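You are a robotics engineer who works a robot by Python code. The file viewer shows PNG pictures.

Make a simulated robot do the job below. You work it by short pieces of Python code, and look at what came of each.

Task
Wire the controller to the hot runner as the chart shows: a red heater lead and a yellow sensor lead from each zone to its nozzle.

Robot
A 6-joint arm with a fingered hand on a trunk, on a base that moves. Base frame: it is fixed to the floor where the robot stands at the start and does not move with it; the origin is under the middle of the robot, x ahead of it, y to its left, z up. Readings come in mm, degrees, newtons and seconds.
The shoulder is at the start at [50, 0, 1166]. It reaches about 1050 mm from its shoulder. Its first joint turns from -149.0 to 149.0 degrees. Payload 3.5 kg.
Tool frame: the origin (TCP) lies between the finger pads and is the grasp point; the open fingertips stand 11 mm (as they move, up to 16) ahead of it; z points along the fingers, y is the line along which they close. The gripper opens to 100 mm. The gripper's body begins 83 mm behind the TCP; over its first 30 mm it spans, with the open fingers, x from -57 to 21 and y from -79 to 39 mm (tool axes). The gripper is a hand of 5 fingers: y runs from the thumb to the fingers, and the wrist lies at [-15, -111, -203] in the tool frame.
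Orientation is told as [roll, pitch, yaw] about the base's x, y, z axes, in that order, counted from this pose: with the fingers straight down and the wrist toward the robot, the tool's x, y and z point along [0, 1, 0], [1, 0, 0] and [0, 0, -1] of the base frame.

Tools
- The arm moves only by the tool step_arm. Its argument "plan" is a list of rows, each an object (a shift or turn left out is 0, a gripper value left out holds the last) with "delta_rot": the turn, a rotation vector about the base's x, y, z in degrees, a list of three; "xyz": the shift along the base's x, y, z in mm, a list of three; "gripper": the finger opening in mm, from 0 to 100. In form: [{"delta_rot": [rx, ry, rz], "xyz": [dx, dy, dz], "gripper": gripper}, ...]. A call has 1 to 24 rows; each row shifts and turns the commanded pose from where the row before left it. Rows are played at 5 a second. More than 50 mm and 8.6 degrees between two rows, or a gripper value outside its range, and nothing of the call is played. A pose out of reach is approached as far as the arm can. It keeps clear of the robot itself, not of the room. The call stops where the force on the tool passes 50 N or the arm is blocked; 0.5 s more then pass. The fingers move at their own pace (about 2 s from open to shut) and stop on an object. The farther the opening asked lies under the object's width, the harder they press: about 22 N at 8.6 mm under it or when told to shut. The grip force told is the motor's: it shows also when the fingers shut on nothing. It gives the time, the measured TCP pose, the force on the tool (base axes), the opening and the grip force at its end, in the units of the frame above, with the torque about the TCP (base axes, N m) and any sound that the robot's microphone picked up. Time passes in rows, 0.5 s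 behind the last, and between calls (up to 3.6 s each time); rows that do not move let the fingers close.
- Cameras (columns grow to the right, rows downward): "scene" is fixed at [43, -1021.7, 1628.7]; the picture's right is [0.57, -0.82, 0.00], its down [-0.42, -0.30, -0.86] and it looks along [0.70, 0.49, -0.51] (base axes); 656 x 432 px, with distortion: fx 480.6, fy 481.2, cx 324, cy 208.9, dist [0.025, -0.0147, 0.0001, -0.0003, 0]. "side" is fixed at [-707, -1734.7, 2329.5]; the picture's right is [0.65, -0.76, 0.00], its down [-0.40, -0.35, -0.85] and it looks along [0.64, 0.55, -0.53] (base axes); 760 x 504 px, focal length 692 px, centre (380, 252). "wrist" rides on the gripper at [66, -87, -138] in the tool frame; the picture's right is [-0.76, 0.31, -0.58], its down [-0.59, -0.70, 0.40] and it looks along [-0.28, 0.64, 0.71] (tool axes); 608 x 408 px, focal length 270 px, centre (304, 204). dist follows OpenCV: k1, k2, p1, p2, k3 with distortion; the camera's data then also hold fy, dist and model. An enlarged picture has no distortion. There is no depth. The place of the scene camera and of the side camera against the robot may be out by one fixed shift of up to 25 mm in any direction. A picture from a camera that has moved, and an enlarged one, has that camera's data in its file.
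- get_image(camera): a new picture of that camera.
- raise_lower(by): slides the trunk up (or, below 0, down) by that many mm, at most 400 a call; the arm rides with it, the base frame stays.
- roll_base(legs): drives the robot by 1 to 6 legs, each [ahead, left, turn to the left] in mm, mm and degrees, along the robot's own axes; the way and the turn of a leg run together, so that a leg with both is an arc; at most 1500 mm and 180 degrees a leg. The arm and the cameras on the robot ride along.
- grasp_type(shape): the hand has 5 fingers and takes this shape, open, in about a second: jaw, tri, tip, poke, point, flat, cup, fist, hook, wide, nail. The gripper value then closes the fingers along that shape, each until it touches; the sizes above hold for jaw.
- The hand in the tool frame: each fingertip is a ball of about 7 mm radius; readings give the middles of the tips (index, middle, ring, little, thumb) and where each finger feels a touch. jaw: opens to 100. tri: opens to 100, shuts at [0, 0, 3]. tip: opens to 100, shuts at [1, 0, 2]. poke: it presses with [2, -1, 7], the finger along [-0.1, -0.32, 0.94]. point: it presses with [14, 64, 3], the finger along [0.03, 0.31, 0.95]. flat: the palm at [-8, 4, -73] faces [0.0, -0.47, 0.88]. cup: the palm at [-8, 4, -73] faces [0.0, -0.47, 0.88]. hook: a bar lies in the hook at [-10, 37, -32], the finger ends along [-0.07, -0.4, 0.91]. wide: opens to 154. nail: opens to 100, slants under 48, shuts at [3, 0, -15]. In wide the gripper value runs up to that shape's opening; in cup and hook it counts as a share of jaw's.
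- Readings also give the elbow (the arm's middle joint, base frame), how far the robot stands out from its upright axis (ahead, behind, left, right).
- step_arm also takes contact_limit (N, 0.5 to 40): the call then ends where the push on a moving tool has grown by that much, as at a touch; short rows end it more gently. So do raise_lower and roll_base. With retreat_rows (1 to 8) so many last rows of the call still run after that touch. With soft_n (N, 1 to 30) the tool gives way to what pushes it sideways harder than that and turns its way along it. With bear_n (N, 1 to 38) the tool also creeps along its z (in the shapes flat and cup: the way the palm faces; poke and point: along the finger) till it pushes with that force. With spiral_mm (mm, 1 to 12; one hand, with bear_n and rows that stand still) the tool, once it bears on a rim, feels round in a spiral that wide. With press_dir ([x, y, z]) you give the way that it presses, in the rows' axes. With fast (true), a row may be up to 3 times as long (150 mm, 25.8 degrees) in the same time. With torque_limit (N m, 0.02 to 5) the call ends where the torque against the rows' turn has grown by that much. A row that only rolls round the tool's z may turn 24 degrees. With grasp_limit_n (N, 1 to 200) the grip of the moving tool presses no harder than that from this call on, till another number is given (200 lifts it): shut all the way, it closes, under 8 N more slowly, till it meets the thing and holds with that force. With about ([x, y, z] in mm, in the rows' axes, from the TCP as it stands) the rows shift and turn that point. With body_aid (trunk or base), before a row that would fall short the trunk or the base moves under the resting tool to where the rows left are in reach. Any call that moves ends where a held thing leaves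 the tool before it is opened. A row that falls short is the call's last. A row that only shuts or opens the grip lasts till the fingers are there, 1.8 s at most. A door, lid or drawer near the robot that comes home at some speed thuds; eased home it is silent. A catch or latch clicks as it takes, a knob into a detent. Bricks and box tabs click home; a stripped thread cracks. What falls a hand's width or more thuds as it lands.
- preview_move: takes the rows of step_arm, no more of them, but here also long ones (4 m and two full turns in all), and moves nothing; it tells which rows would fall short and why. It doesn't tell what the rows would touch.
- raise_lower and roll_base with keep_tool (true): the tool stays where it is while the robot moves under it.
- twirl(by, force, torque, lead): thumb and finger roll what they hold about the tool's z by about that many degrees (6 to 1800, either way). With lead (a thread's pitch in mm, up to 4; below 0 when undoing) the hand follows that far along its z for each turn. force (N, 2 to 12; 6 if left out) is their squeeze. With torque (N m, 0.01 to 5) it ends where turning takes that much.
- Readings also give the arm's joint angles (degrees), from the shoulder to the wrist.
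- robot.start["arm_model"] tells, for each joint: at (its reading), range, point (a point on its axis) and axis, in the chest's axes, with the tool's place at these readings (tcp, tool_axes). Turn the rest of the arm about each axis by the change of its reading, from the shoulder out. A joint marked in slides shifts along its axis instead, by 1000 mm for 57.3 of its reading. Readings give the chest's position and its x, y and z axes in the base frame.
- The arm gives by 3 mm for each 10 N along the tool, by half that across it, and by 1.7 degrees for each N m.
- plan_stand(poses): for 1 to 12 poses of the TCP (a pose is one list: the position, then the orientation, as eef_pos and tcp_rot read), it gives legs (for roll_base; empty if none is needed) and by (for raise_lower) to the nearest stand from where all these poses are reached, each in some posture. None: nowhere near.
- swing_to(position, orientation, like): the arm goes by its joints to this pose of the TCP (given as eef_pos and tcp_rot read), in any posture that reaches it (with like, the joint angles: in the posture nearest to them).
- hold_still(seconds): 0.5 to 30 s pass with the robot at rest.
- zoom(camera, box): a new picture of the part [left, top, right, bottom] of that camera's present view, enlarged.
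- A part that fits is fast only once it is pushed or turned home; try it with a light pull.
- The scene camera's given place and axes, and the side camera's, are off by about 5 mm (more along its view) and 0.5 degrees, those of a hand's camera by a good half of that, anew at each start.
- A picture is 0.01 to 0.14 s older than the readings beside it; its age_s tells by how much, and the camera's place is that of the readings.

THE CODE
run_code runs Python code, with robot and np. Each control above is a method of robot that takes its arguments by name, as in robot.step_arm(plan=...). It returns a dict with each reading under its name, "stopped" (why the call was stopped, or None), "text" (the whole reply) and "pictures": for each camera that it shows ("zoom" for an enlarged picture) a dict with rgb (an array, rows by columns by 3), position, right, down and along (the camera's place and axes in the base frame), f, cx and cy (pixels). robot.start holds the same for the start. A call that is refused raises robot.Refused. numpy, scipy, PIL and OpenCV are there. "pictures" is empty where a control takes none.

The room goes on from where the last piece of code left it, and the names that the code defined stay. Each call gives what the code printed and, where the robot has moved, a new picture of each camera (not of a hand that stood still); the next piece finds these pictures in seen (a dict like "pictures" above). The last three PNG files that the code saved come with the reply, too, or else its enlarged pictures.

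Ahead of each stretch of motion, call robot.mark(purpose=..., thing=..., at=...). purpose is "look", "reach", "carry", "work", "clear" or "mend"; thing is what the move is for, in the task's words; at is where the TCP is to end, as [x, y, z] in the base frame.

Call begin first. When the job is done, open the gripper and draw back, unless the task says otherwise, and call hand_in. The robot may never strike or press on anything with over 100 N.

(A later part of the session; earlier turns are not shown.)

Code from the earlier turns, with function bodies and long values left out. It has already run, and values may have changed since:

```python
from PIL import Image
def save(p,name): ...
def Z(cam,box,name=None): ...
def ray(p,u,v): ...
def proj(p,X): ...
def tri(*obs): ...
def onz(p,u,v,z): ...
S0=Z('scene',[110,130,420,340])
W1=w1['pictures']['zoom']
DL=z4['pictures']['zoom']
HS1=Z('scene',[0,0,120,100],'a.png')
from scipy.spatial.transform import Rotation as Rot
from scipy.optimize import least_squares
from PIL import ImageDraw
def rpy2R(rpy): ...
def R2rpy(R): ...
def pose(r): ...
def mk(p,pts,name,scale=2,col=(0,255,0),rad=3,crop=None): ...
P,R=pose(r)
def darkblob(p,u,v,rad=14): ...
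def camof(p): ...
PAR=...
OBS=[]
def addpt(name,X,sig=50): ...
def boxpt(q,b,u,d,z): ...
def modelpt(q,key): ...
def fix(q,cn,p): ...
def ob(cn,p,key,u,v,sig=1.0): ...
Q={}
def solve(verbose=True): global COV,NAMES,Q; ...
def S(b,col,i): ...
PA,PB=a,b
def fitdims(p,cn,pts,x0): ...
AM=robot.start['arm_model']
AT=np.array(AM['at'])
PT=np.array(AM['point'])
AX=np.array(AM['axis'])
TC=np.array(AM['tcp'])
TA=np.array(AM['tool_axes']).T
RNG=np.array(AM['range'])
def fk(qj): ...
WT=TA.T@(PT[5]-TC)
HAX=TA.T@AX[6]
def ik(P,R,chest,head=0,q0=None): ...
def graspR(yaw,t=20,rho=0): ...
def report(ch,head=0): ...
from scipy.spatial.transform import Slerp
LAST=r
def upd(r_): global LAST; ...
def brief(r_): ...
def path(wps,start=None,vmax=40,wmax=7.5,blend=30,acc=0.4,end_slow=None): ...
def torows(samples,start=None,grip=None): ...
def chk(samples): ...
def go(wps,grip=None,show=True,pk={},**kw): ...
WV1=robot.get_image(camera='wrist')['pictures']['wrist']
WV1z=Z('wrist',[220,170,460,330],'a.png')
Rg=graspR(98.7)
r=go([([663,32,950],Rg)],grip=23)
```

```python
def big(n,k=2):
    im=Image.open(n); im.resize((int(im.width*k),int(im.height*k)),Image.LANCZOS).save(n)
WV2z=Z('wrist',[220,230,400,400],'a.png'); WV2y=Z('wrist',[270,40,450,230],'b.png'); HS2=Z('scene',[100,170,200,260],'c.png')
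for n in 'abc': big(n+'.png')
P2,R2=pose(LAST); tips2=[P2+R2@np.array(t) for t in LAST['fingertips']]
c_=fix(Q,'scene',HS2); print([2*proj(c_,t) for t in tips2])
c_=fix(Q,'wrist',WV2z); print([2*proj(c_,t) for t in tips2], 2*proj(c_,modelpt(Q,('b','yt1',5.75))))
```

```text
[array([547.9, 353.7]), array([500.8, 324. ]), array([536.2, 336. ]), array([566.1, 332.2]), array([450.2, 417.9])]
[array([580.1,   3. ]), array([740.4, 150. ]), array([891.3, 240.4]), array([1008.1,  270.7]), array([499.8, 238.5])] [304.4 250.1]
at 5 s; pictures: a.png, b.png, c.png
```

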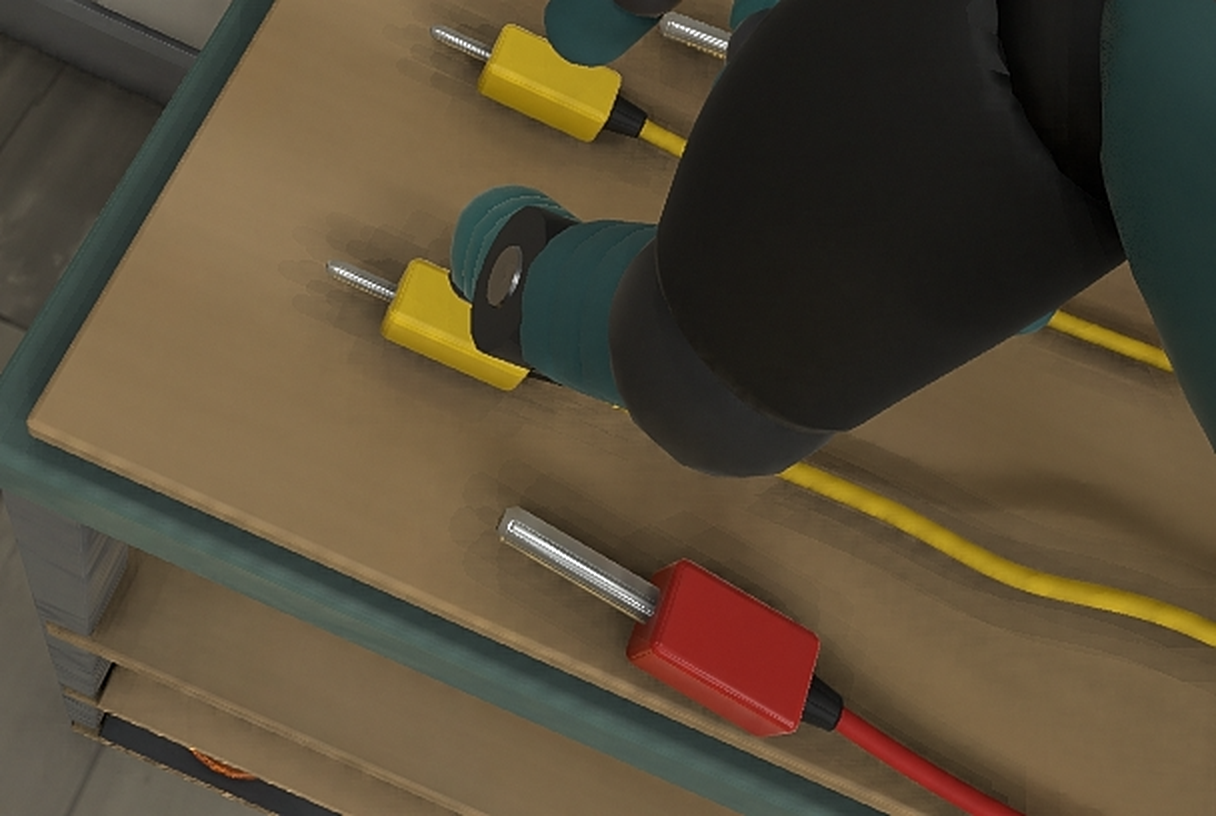

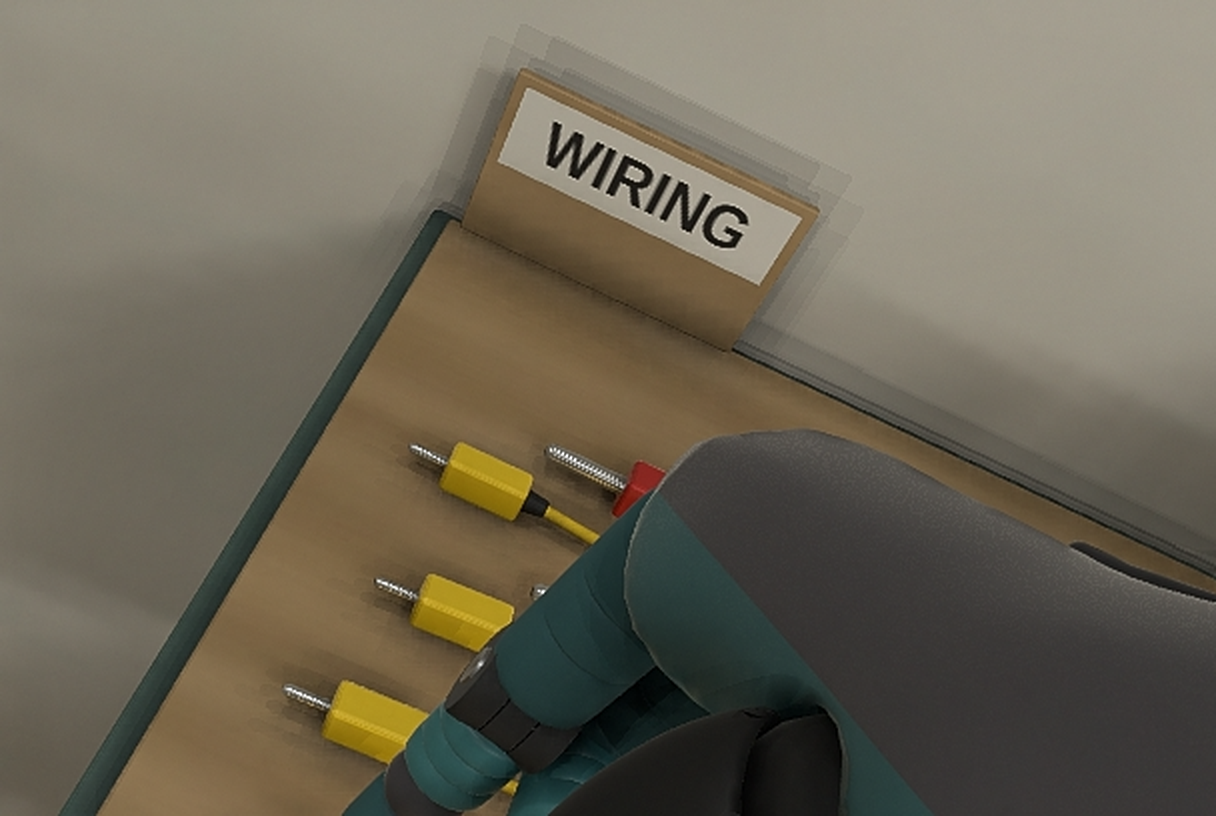

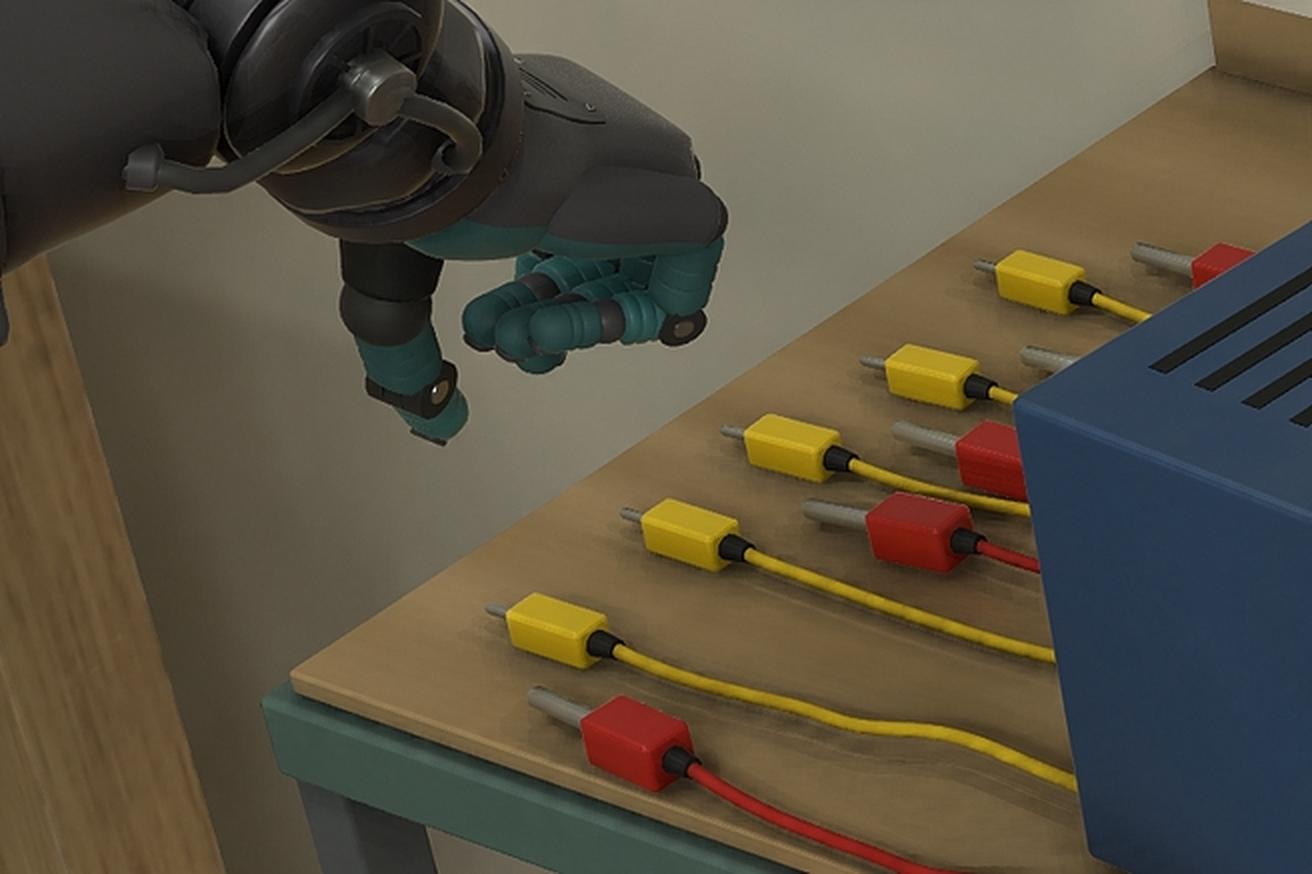

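```python
OBS[:]=[o for o in OBS if not (isinstance(o[2],tuple) and o[2][0]=='b')]
HY,HR=5.75,7.2
def obs2(cn,p,d,sig=1.0,k=2):
    for key,(u,v) in d.items():
        nm=key; h=HY if nm[0]=='y' else HR if nm[0]=='r' else 0
        if nm[0]=='s':
            if f'{nm}_0' not in PAR: addpt(nm,[1020,100,910],100)
            ob(cn,p,('p',nm),u/k,v/k,sig)
        else:
            if f'{nm}_0' not in PAR:
                X=onz(fix(Q,cn,p),u/k,v/k,Q['z0']+h); PAR[f'{nm}_0']=(X[0],50); PAR[f'{nm}_1']=(X[1],50)
            ob(cn,p,('b',nm,h),u/k,v/k,sig)
for n in ('yt5','yt1','rb2'): del PAR[n+'_2']
obs2('wrist',WV2z,dict(yt1=(327,265),yt2=(431,31),rt1=(503,520),rb1=(838,716),yb2=(642,126),rt2=(664,22),FL=(27,421)),1.2)
obs2('wrist',WV2y,dict(yt5=(409,449),yt4=(374,581),yt3=(283,689),rt5=(546,452),yb5=(546,510),sTL=(527,88),sTR=(802,218),sBR=(759,287),sBL=(497,161),BL=(463,228)),1.0)
obs2('scene',HS2,dict(yt1=(486,609),yt2=(621,513),yt3=(721,430),yt4=(860,361),yt5=(975,265),rt1=(532,695),rt2=(805,508),rt3=(894,430),rt4=(1022,354),rt5=(1133,251),rb1=(692,768),yb2=(748,554),yb5=(1095,297),FL=(289,675),BL=(1214,66)),0.8)
obs2('wrist',WV1z,dict(yt5=(88,217),yt4=(74,293),yt3=(41,353),rt5=(138,208),rt4=(129,286),rt3=(106,344),sTL=(146,44),sTR=(243,102),sBR=(225,114),sBL=(131,57)),1.0,k=1)
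obs2('wrist',W1,dict(yt5=(212,58),yt1=(156,392)),1.5,k=1)
obs2('side',DL,dict(yt5=(376,136),yt4=(322,188),yt3=(253,222),yt2=(207,263),yt1=(148,310),rt1=(178,354),rt2=(301,266),rt3=(343,228),rt4=(406,189),rt5=(460,133),FL=(52,335),BL=(498,24)),1.2,k=1)
ob('scene',HS2,tips2[4],441/2,414/2,3)
solve()
print({n:(round(Q[n+'_0'],1),round(Q[n+'_1'],1)) for n in ('yt1','yt2','yt3','yt4','yt5','rt1','rt2','rt3','rt4','rt5','rb1','yb2','yb5')})
```

```text
z0=856.07±1.15 cx=807.85±1.65 cy=-276.00±1.45 ca=2.90±0.15 hx=983.24±2.02 hy=-372.64±1.70 ha=-81.44±0.19 s=45.14±0.12 zr=99.90±0.51 zy=44.82±0.46 W=238.65±0.82 H=145.00±0.58 Dc=109.16±0.60 Dh=108.50±1.50 sh_t0=1.34±6.07 sh_t1=-16.14±5.73 sh_t2=-5.35±4.99 scene_t0=-1.60±3.76 scene_r0=-0.37±0.08 scene_t1=-2.61±3.83 scene_r1=-0.06±0.13 scene_t2=7.92±5.04 scene_r2=-0.02±0.08 side_t0=2.95±4.04 side_r0=-0.13±0.09 side_t1=4.64±4.05 side_r1=-0.36±0.13 side_t2=-9.57±5.47 side_r2=0.16±0.08 wrist_t0=-0.17±1.02 wrist_r0=0.12±0.10 wrist_t1=2.19±1.01 wrist_r1=-0.55±0.11 wrist_t2=-4.37±1.15 wrist_r2=-0.05±0.11
rms 0.69 []
{'yt1': (np.float64(658.7), np.float64(54.2)), 'yt2': (np.float64(713.2), np.float64(64.6)), 'yt3': (np.float64(760.9), np.float64(78.8)), 'yt4': (np.float64(813.1), np.float64(77.0)), 'yt5': (np.float64(874.8), np.float64(95.5)), 'rt1': (np.float64(637.8), np.float64(3.7)), 'rt2': (np.float64(746.3), np.float64(21.4)), 'rt3': (np.float64(790.6), np.float64(33.5)), 'rt4': (np.float64(843.2), np.float64(35.8)), 'rt5': (np.float64(908.9), np.float64(57.8)), 'rb1': (np.float64(641.2), np.float64(-61.9)), 'yb2': (np.float64(720.8), np.float64(15.4)), 'yb5': (np.float64(882.6), np.float64(46.8))}
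at 5 s; pictures: none, as the robot has not moved
```

```python
Rg=graspR(98.7)
pdir=np.array([np.cos(np.radians(98.7)),np.sin(np.radians(98.7)),0])
C=np.array([662.8,27.2,0])-2.0*pdir+Rg[:,1]*0.5
r=go([([C[0],C[1],873],Rg)],grip=23)
r=upd(robot.step_arm(plan=[{'xyz':[0,0,-1.5]}]*7,contact_limit=2.5)); print(r['text'])
a=Z('wrist',[230,200,370,320],'a.png'); b=Z('scene',[110,200,180,260],'b.png')
```

```text
stopped: None | t: 6.6 | eef_pos: [663.6, 21.7, 873.1] | tcp_rot: [20.2, -0.3, 8.8] | force: [1.0, 0.1, 1.1] | moment: [0.0, 0.01, -0.01] | grip_width: 24.2 | grasp_force: 0.0 | fingertips: [[-0.7, 17.5, 4.2], [-8.7, -11.8, -32.0], [-24.3, -16.2, -41.1], [-33.7, -16.1, -48.9], [-0.6, -18.4, 3.1]] | joint angles: [-6.6, 78.2, 0.0, 3.0, 26.2, -42.8, -9.2] | joints allow a turn about the tool's z of: [150.0, -140.0]
t: 7.7
eef_pos: [663.9, 21.8, 873.1]
tcp_rot: [20.0, -0.2, 8.9]
force: [-0.4, -0.2, 0.6]
moment: [0.03, 0.02, 0.03]
grip_width: 24.5
grasp_force: 0.0
shape: tip
fingertips: [[-0.7, 17.5, 4.2], [-8.7, -11.8, -32.0], [-24.3, -16.2, -41.1], [-33.7, -16.1, -48.9], [-0.6, -18.4, 3.1]]
touch: [-, -, -, -, [-6.0, -20.0, 11.2]]
joint angles: [-6.6, 78.2, 0.0, 3.0, 26.0, -42.8, -9.1]
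elbow: [468.9, -91.7, 1078.0]
joints allow a turn about the tool's z of: [150.0, -140.0]
trunk travel left (down, up): [-661.0, 49.0]
robot x, y, heading: [-1.8, -132.8, 0.2]
stands out: [712.0, 310.0, 310.0, 310.0]
chest position: [-1.0, -138.0, 1164.2]
chest axes: [[1.0, -0.0015, 0.0007], [0.0015, 1.0, -0.0008], [-0.0007, 0.0008, 1.0]]
stopped in row 2: the force on the tool changed by as much as was asked; the commanded pose now lies on the row's line, as far along as the tool got
at 8 s; pictures: scene, wrist, side, a.png, b.png
```

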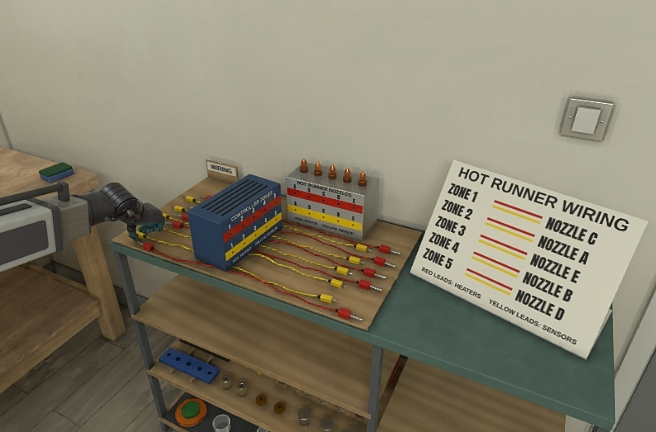

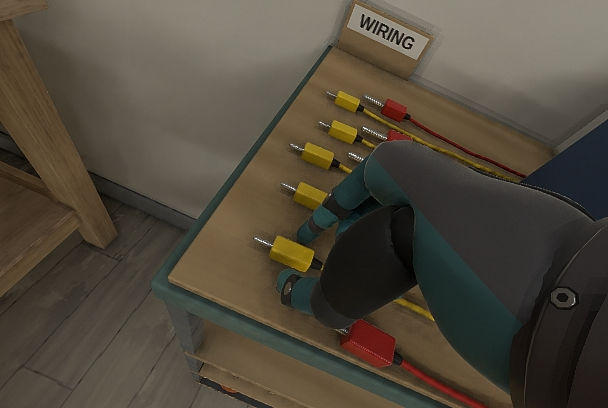

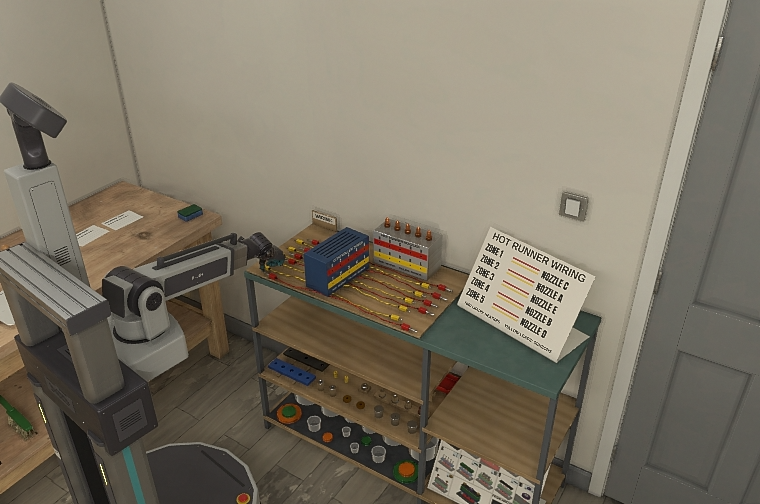

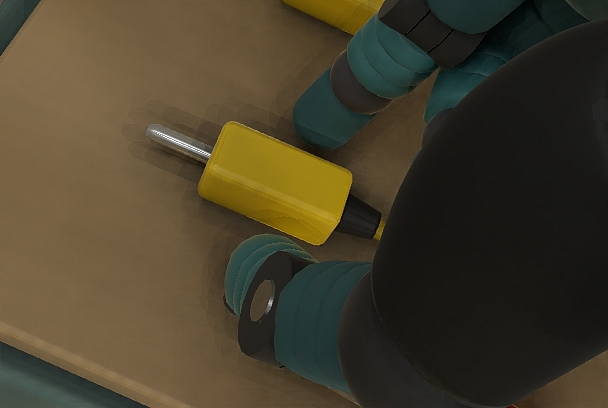

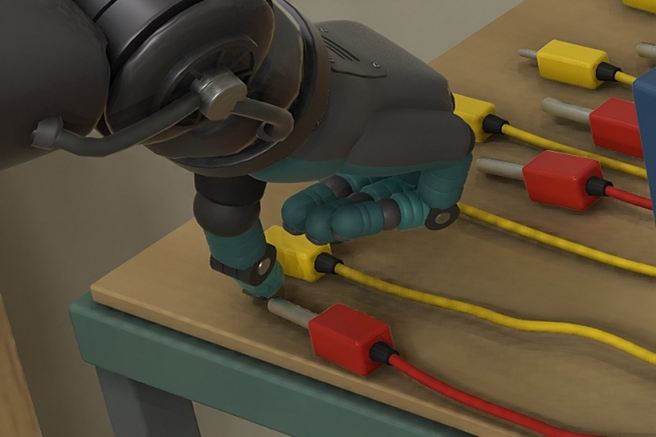

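```python
def camtool(p,P,R):
    M=np.array([p['right'],p['down'],p['along']]).T
    return R.T@(p['position']-P),R.T@M
np.set_printoptions(precision=4)
Ps,Rs=pose(robot.start); print(camtool(robot.start['pictures']['wrist'],Ps,Rs))
print(camtool(WV2z,P2,R2)); P3,R3=pose(LAST); print(camtool(a,P3,R3)); print(camtool(seen['wrist'],P3,R3)[0])
print(WV1z['position'],WV1['position'],WV2z['position'],WV2y['position'])
np.set_printoptions(precision=1)
WV3=Z('wrist',[160,0,470,400],'a.png'); WV3z=a; big('a.png')
print(P3+R3@np.array([-6,-20,11.2]))
```

```text
(array([  66.2576,  -86.1578, -138.9664]), array([[-0.7576, -0.5884, -0.2828],
       [ 0.3072, -0.7036,  0.6409],
       [-0.5759,  0.3986,  0.7138]]))
(array([  65.2589,  -86.4723, -137.4435]), array([[-0.7562, -0.5892, -0.2846],
       [ 0.306 , -0.7028,  0.6422],
       [-0.5783,  0.3985,  0.7118]]))
(array([  63.985 ,  -86.3777, -137.1919]), array([[-0.7573, -0.5874, -0.2852],
       [ 0.3045, -0.704 ,  0.6416],
       [-0.5778,  0.399 ,  0.7121]]))
[  63.985   -86.3777 -137.1919]
[ 615.4  243.2 1385.2] [ 615.4  243.2 1385.2] [ 576.8   33.4 1102.5] [ 576.8   33.4 1102.5]
[644.5  16.9 860.5]
at 8 s; pictures: a.png
```

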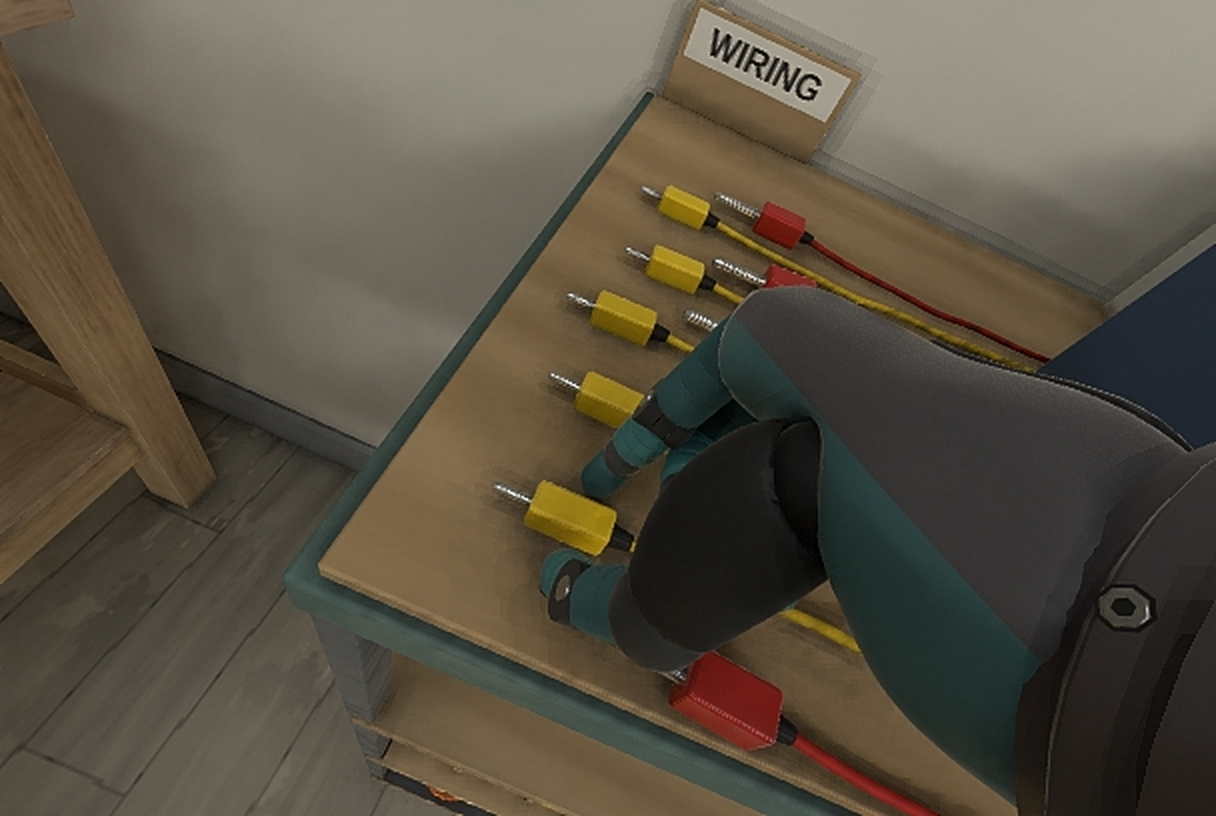

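```python
r=upd(robot.step_arm(plan=[{'gripper':0}])); brief(r)
a=Z('wrist',[230,200,370,320],'a.png')
robot.mark(purpose='carry',thing='yellow sensor lead 1 to controller zone 1',at=[718,-290,905])
r=upd(robot.step_arm(plan=[{'xyz':[0,0,6]},{'xyz':[0,-3,12]},{'xyz':[0,-6,16]},{'xyz':[0,-8,16]}])); brief(r)
b=Z('wrist',[230,200,370,320],'b.png'); c_=Z('scene',[110,170,260,290],'c.png')
```

```text
stopped: None | t: 9.2 | eef_pos: [664.0, 21.8, 873.0] | tcp_rot: [20.0, -0.2, 8.9] | force: [0.3, -0.5, -0.4] | mean force: [-0.12, 0.07, 0.07] | moment: [-0.04, -0.04, 0.01] | grip_width: 17.4 | grasp_force: 9.5 | fingertips: [[1.4, 13.2, 2.7], [-8.5, -13.8, -38.2], [-22.0, -17.8, -46.2], [-31.9, -16.7, -54.4], [0.1, -8.8, 1.4]] | touch: [[1.7, 8.9, 3.5], None, None, None, [1.2, -4.1, 2.3]] | joint angles: [-6.6, 78.2, 0.0, 3.0, 26.0, -42.8, -9.1] | joints allow a turn about the tool's z of: [150.0, -140.0]
stopped: None | t: 10.8 | eef_pos: [663.9, 4.4, 921.9] | tcp_rot: [20.0, -0.2, 8.9] | force: [-0.5, 0.3, 0.8] | moment: [0.03, -0.02, -0.02] | grip_width: 10.1 | grasp_force: 10.2 | fingertips: [[2.1, 12.8, 3.0], [-7.9, -14.1, -49.5], [-23.3, -18.8, -54.4], [-31.3, -17.6, -61.5], [-0.1, -9.5, 3.0]] | touch: [[0.5, 7.3, 3.7], None, None, None, [0.2, -4.6, 2.8]] | joint angles: [-4.8, 83.5, 0.0, 2.4, 25.0, -48.4, -8.1] | joints allow a turn about the tool's z of: [140.0, -130.0]
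at 11 s; pictures: scene, wrist, side, a.png, b.png, c.png
```

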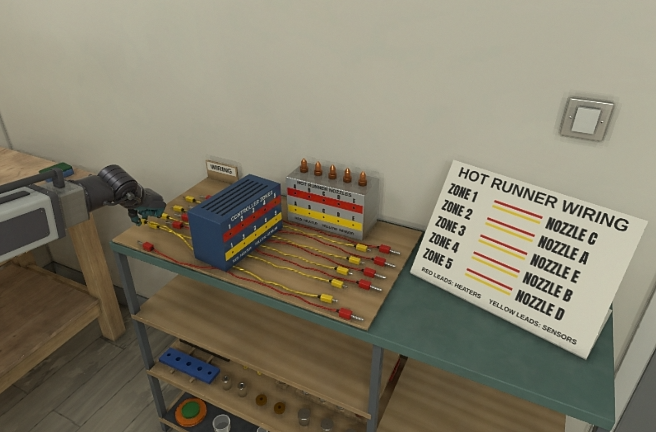

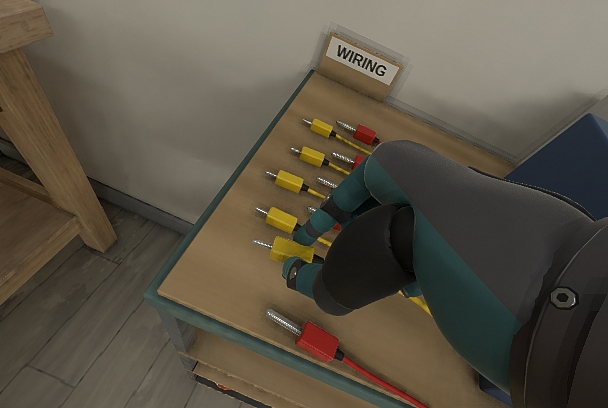

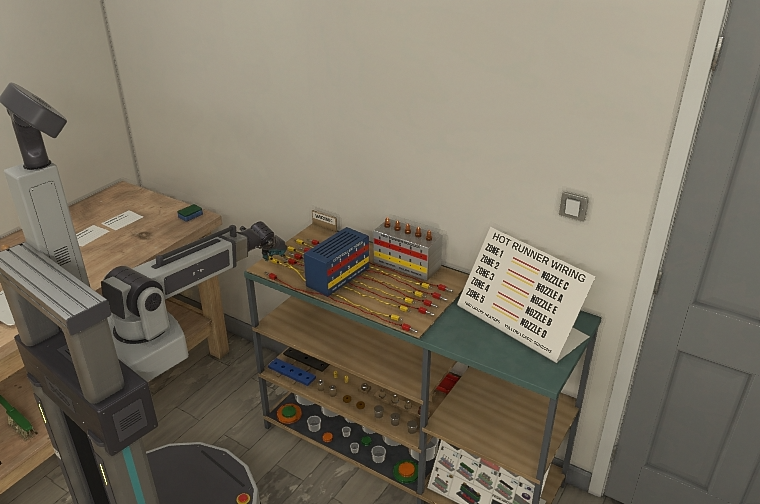

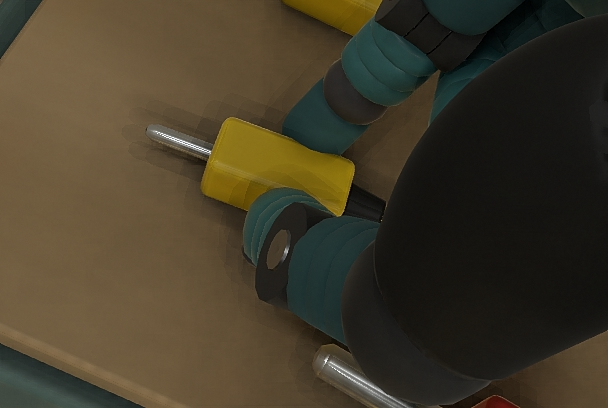

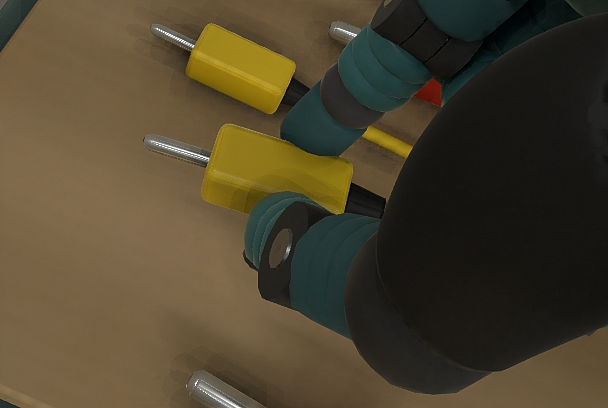

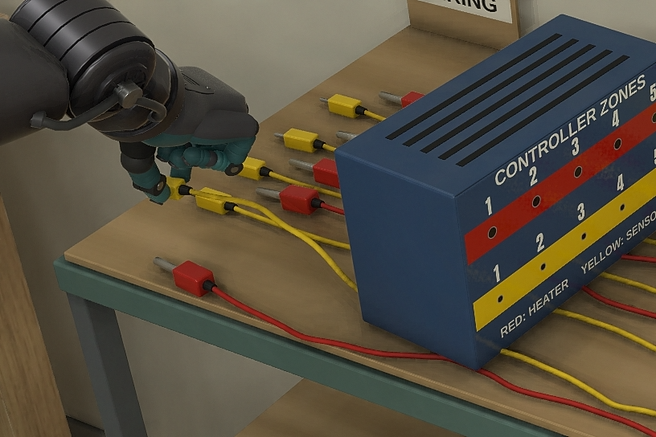

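```python
WV4z=b
Rc=graspR(96)
r=go([([680,-45,1005],Rc),([700,-140,1040],Rc)],pk=dict(vmax=30))
a=Z('scene',[130,130,330,310],'a.png'); WV5z=Z('wrist',[230,200,370,320],'b.png'); WV5=seen['wrist']
```

```text
stopped: None | t: 13.1 | eef_pos: [699.3, -139.5, 1039.5] | tcp_rot: [20.2, 0.0, 5.9] | force: [-0.7, 0.8, 0.2] | moment: [0.0, -0.02, 0.02] | grip_width: 9.1 | grasp_force: 10.0 | fingertips: [[2.1, 12.8, 3.0], [-7.9, -14.1, -49.5], [-23.3, -18.8, -54.4], [-31.3, -17.6, -61.5], [1.3, -10.7, 3.3]] | touch: [[1.0, 8.3, 3.3], None, None, None, [0.5, -5.5, 3.0]] | joint angles: [9.9, 96.1, 0.0, 4.6, 28.2, -65.2, -13.8] | joints allow a turn about the tool's z of: [120.0, -50.0]
at 13 s; pictures: scene, wrist, side, a.png, b.png
```

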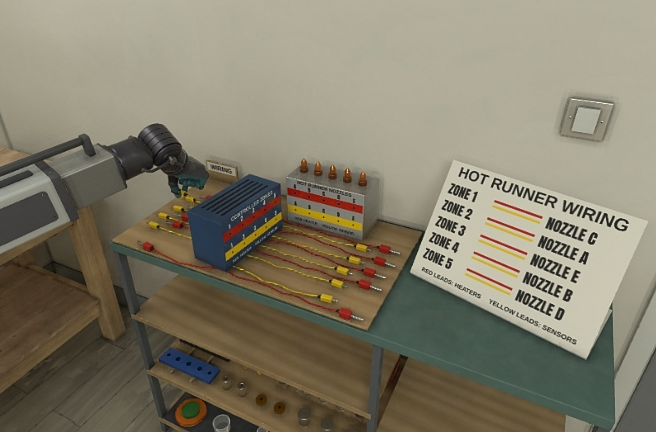

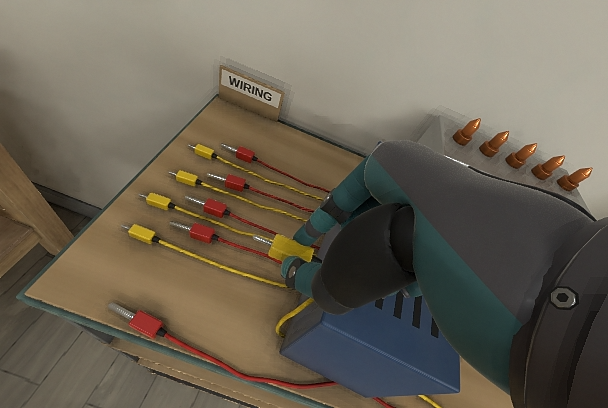

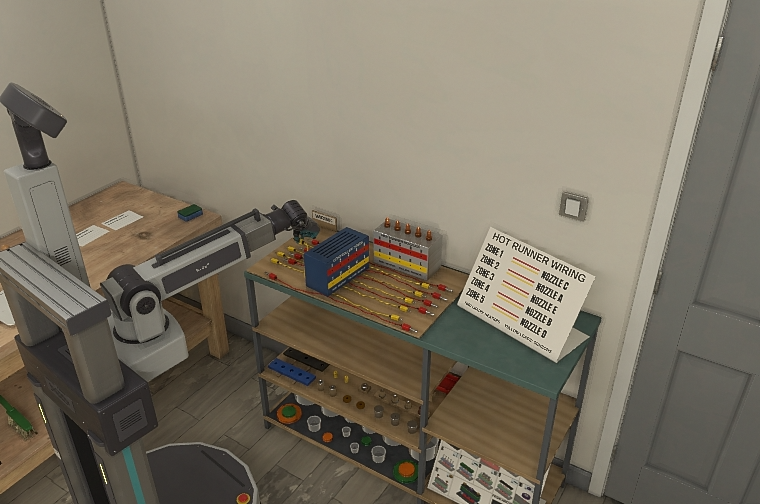

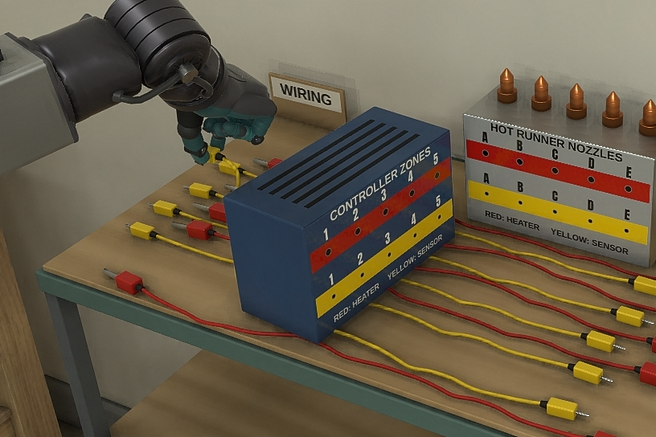

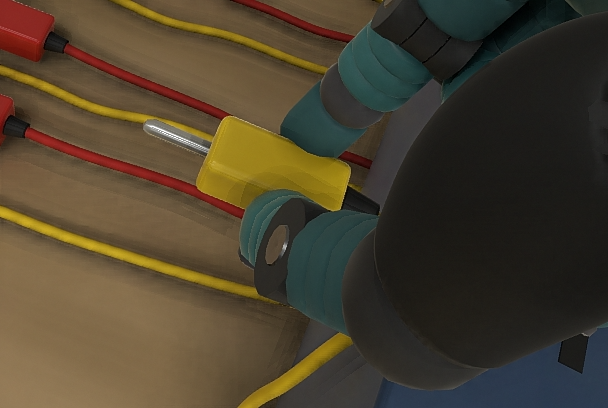

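```python
a=Z('wrist',[230,270,450,408],'a.png'); big('a.png')
b=Z('scene',[110,130,420,340]); 
A_=np.asarray(S0['rgb']).astype(float);B_=np.asarray(b['rgb']).astype(float)
Image.fromarray(((A_+B_)/2).astype(np.uint8)).resize((1312,874),Image.LANCZOS).save('b.png')
c_=Z('scene',[160,165,230,235],'c.png')
```

```text
at 13 s; pictures: a.png, b.png, c.png
```

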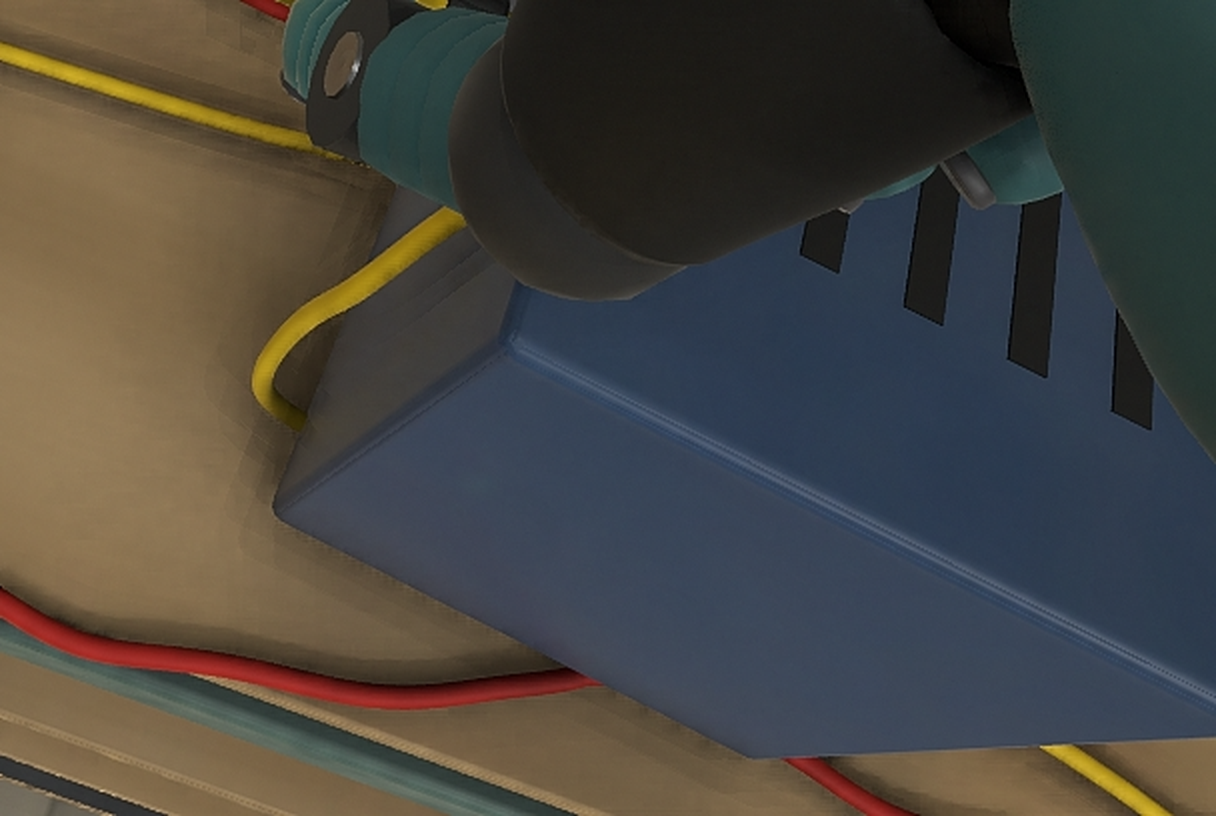

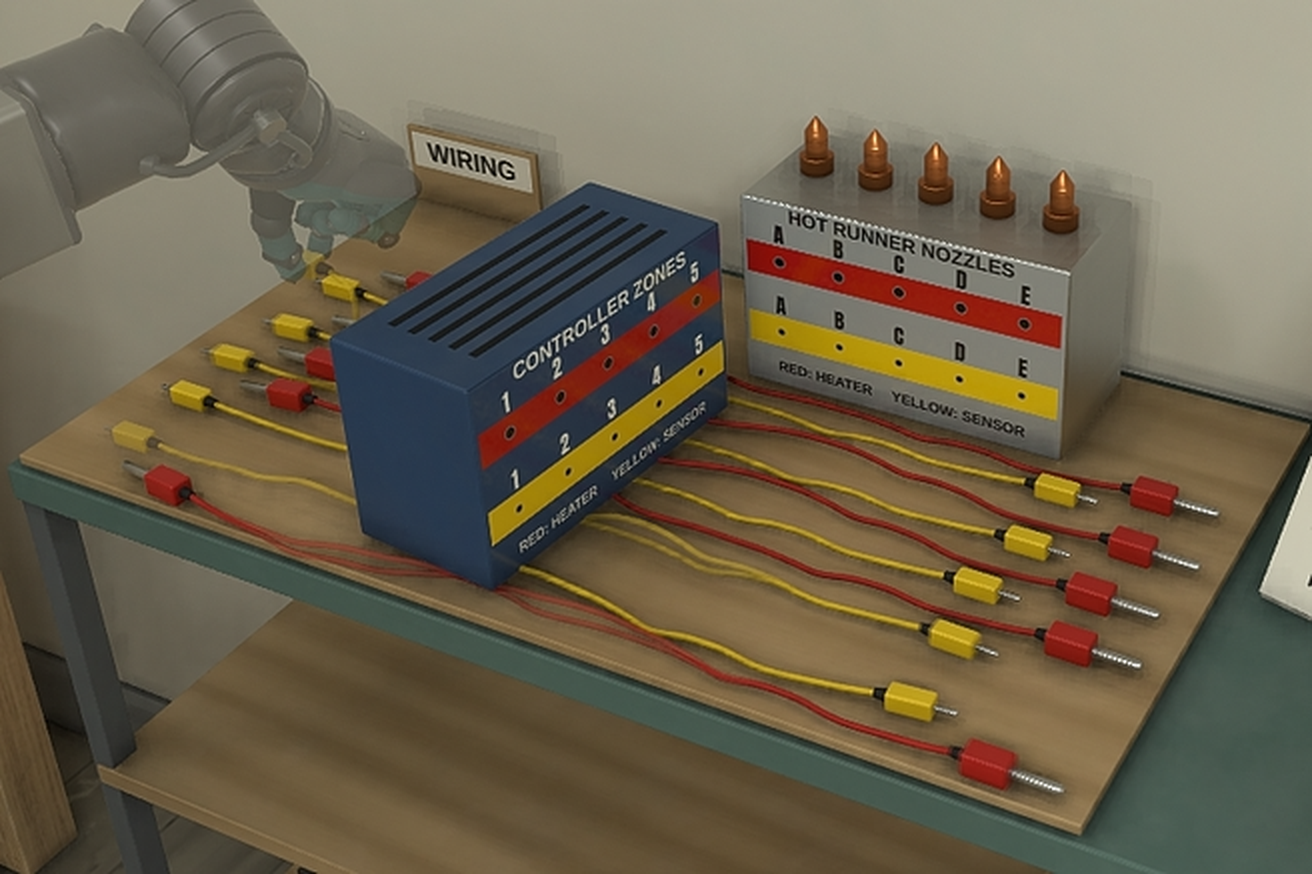

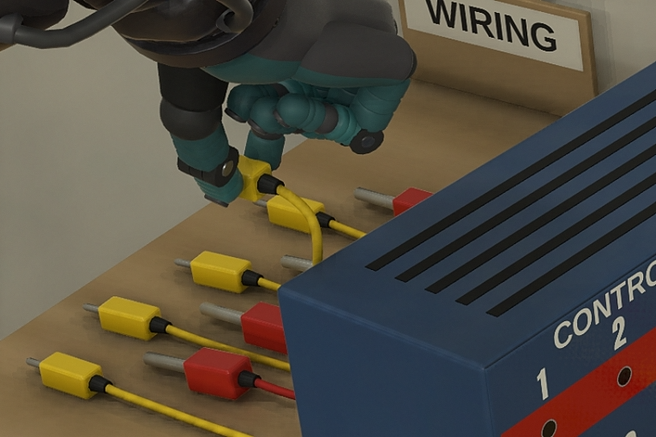

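```python
def tray(p,cn,P,R,u,v):
    o,d=ray(fix(Q,cn,p),u,v); return R.T@(o-P),R.T@d
def onx(od,x): o,d=od; return o+d*(x-o[0])/d[0]
def tri2(*ods):
    A=np.zeros((3,3));b=np.zeros(3)
    for o,d in ods: M=np.eye(3)-np.outer(d,d);A+=M;b+=M@o
    return np.linalg.solve(A,b)
print('idxPIP disc',onx(tray(WV2y,'wrist',P2,R2,240,332),12))
print('thumb IP disc',onx(tray(WV2z,'wrist',P2,R2,252,137),10))
print('little PIP disc',tri2(tray(HS2,'scene',P2,R2,341,164),tray(HS1,'scene',P,R,360,272)),onx(tray(HS1,'scene',P,R,360,272),-54))
print('little MCP',onx(tray(HS1,'scene',P,R,340,208),-46),onx(tray(HS2,'scene',P2,R2,355,108),-46))
print('thumb MCP',tri2(tray(HS2,'scene',P2,R2,193,157),tray(WV2z,'wrist',P2,R2,365,170)))
print('thumb base',onx(tray(HS1,'scene',P,R,204,200),0),onx(tray(HS2,'scene',P2,R2,195,122),0))
HAND=[((0,-10,3),(0,-24,-14),8),((0,-24,-14),(0,-36,-42),10),((0,-36,-42),(2,-45,-95),15),
 ((1,13,3),(3,31,-32),8.5),((3,31,-32),(6,26,-80),10),
 ((-8,-14,-45),(-11,28,-36),9),((-11,28,-36),(-11,27,-82),10),((-23,-18,-50),(-28,26,-38),9),((-28,26,-38),(-28,25,-82),10),((-32,-17,-56),(-46,24,-42),9),((-46,24,-42),(-46,18,-80),10),
 ((6,22,-85),(3,-55,-135),15),((-20,22,-88),(-15,-55,-135),16),((-43,15,-85),(-35,-55,-135),15),((-15,-68,-146),(-15,-80,-162),38),((-15,-111,-203),(-15,-111,-204),55),((66,-87,-138),(66,-87,-139),18)]
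def handpts(P,R,n=6):
    pts=[];rs=[]
    for a_,b_,r_ in HAND:
        for t in np.linspace(0,1,n): pts.append(P+R@(np.array(a_)*(1-t)+np.array(b_)*t)); rs.append(r_)
    return np.array(pts),np.array(rs)
def drawhand(p,cn,P,R,name):
    c=fix(Q,cn,p); im=Image.fromarray(np.asarray(p['rgb']).astype(np.uint8)); d=ImageDraw.Draw(im)
    for X,r_ in zip(*handpts(P,R,3)):
        zz=(X-c['position'])@c['along']
        if zz<40: continue
        u,v=proj(c,X); rr=r_*c['f']/zz; d.ellipse([u-rr,v-rr,u+rr,v+rr],outline=(0,255,0))
    im.save(name)
P5,R5=pose(LAST)
HS5=Z('scene',[125,110,245,220]); drawhand(HS5,'scene',P5,R5,'a.png'); drawhand(WV5,'wrist',P5,R5,'b.png'); big('a.png',1.5); big('b.png',1.5)
```

```text
idxPIP disc [ 12.   21.8 -34.8]
thumb IP disc [ 10.  -36.5 -22.9]
little PIP disc [-53.   16.6 -41. ] [-54.   18.6 -42.4]
little MCP [-46.   21.3 -78.4] [-46.   28.3 -68.3]
thumb MCP [ -2.7 -41.1 -45.5]
thumb base [  0.  -33.4 -87.4] [  0.  -39.1 -66.7]
at 13 s; pictures: a.png, b.png
```

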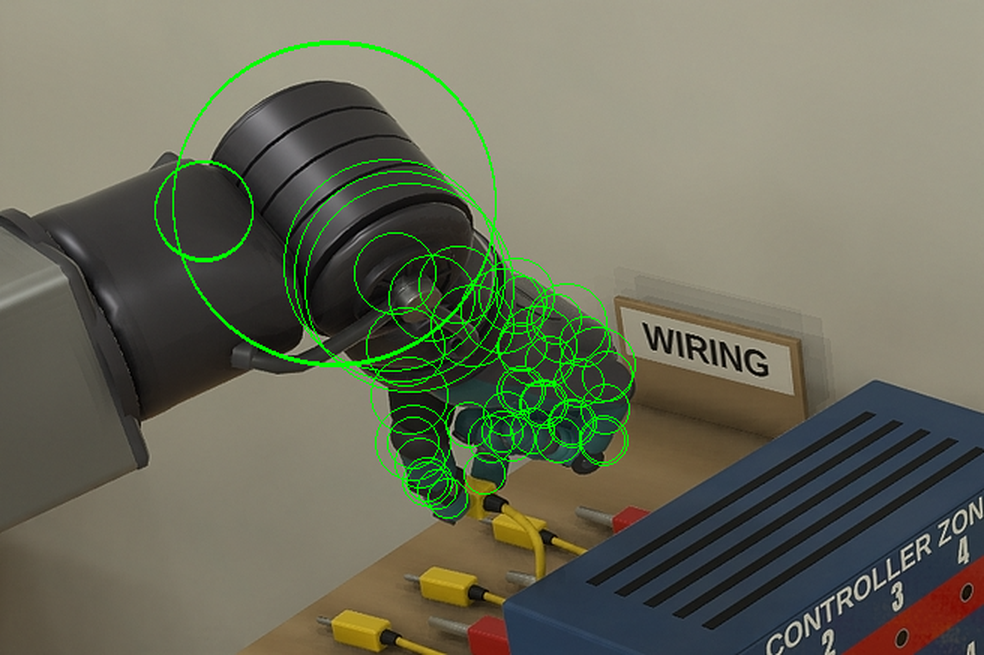

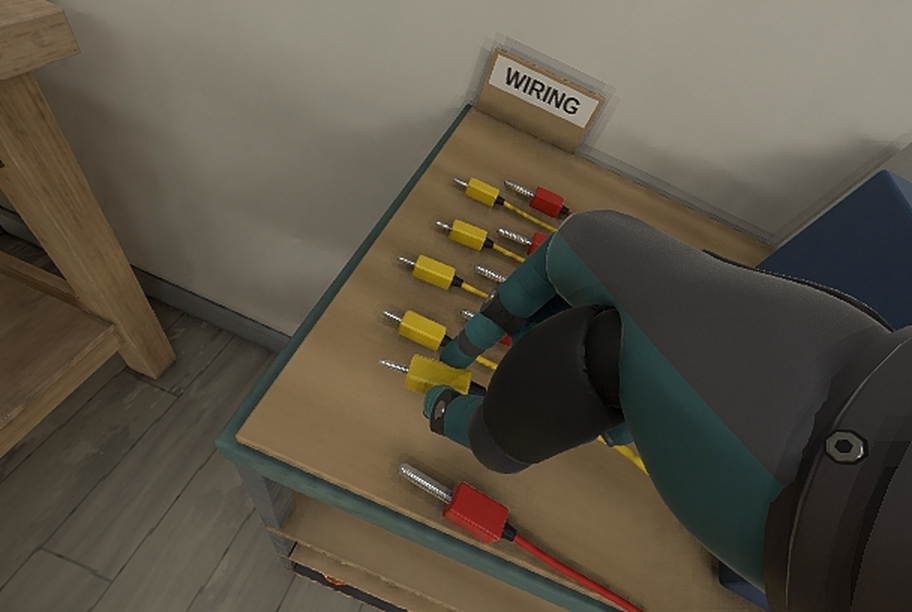

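```python
WV5c=a; WV5=seen['wrist']
HAND[0]=((0,-10,3),(0,-30,-20),8.5); HAND[1]=((0,-30,-20),(-1,-37,-45),10.5); HAND[2]=((-1,-37,-45),(0,-35,-95),15)
HAND[3]=((1,13,3),(3,22,-35),8.5); HAND[4]=((3,22,-35),(6,24,-80),10)
for i,(x_,y_,z_) in ((5,(-11,24,-36)),(7,(-28,22,-38)),(9,(-46,18,-41))):
    HAND[i]=(HAND[i][0],(x_,y_,z_),9); HAND[i+1]=((x_,y_,z_),HAND[i+1][1],10)
r=go([([655,-185,1025],Rc),([635,-240,955],Rc)],pk=dict(vmax=25))
r=go([([635,-300,925],Rc)],pk=dict(vmax=10,acc=1),contact_limit=2.5); print(r['text'][-200:])
a=Z('scene',[130,170,330,330],'a.png'); big('a.png'); b=Z('wrist',[230,200,370,320],'b.png')
```

```text
stopped: stopped in row 8: the held thing left the tool; the commanded pose is now the measured one | t: 15.1 | eef_pos: [640.3, -222.4, 977.8] | tcp_rot: [20.4, -0.2, 5.8] | force: [0.1, -0.2, -0.1] | moment: [-0.04, 0.0, 0.02] | grip_width: 0.0 | grasp_force: 22.1 | fingertips: [[4.6, -7.5, -3.2], [-9.0, -13.5, -47.2], [-23.2, -17.4, -52.1], [-31.8, -17.4, -58.4], [-6.3, 1.9, -1.3]] | joint angles: [20.1, 89.7, 0.0, 2.4, 34.5, -64.9, -27.2] | joints allow a turn about the tool's z of: [130.0, -40.0] | stopped in row 8: the held thing left the tool; the commanded pose is now the measured one
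stopped: None | t: 19.4 | eef_pos: [637.2, -299.5, 924.4] | tcp_rot: [20.2, 0.2, 5.9] | force: [-0.5, -0.3, -0.1] | moment: [0.01, 0.04, -0.03] | grip_width: 0.0 | grasp_force: 22.1 | fingertips: [[4.2, -5.6, -2.1], [-9.1, -12.6, -44.9], [-24.3, -16.6, -41.2], [-32.6, -15.4, -49.0], [-7.0, -0.8, 0.7]] | joint angles: [27.7, 84.3, 0.0, 4.2, 38.1, -65.3, -37.4] | joints allow a turn about the tool's z of: [140.0, -40.0]
 x, y, heading: [-1.8, -132.8, 0.2]
stands out: [684.0, 310.0, 310.0, 318.0]
chest position: [-0.8, -137.8, 1165.8]
chest axes: [[1.0, -0.0015, 0.0007], [0.0015, 1.0, -0.0001], [-0.0007, 0.0001, 1.0]]
at 21 s; pictures: scene, wrist, side, a.png, b.png
```

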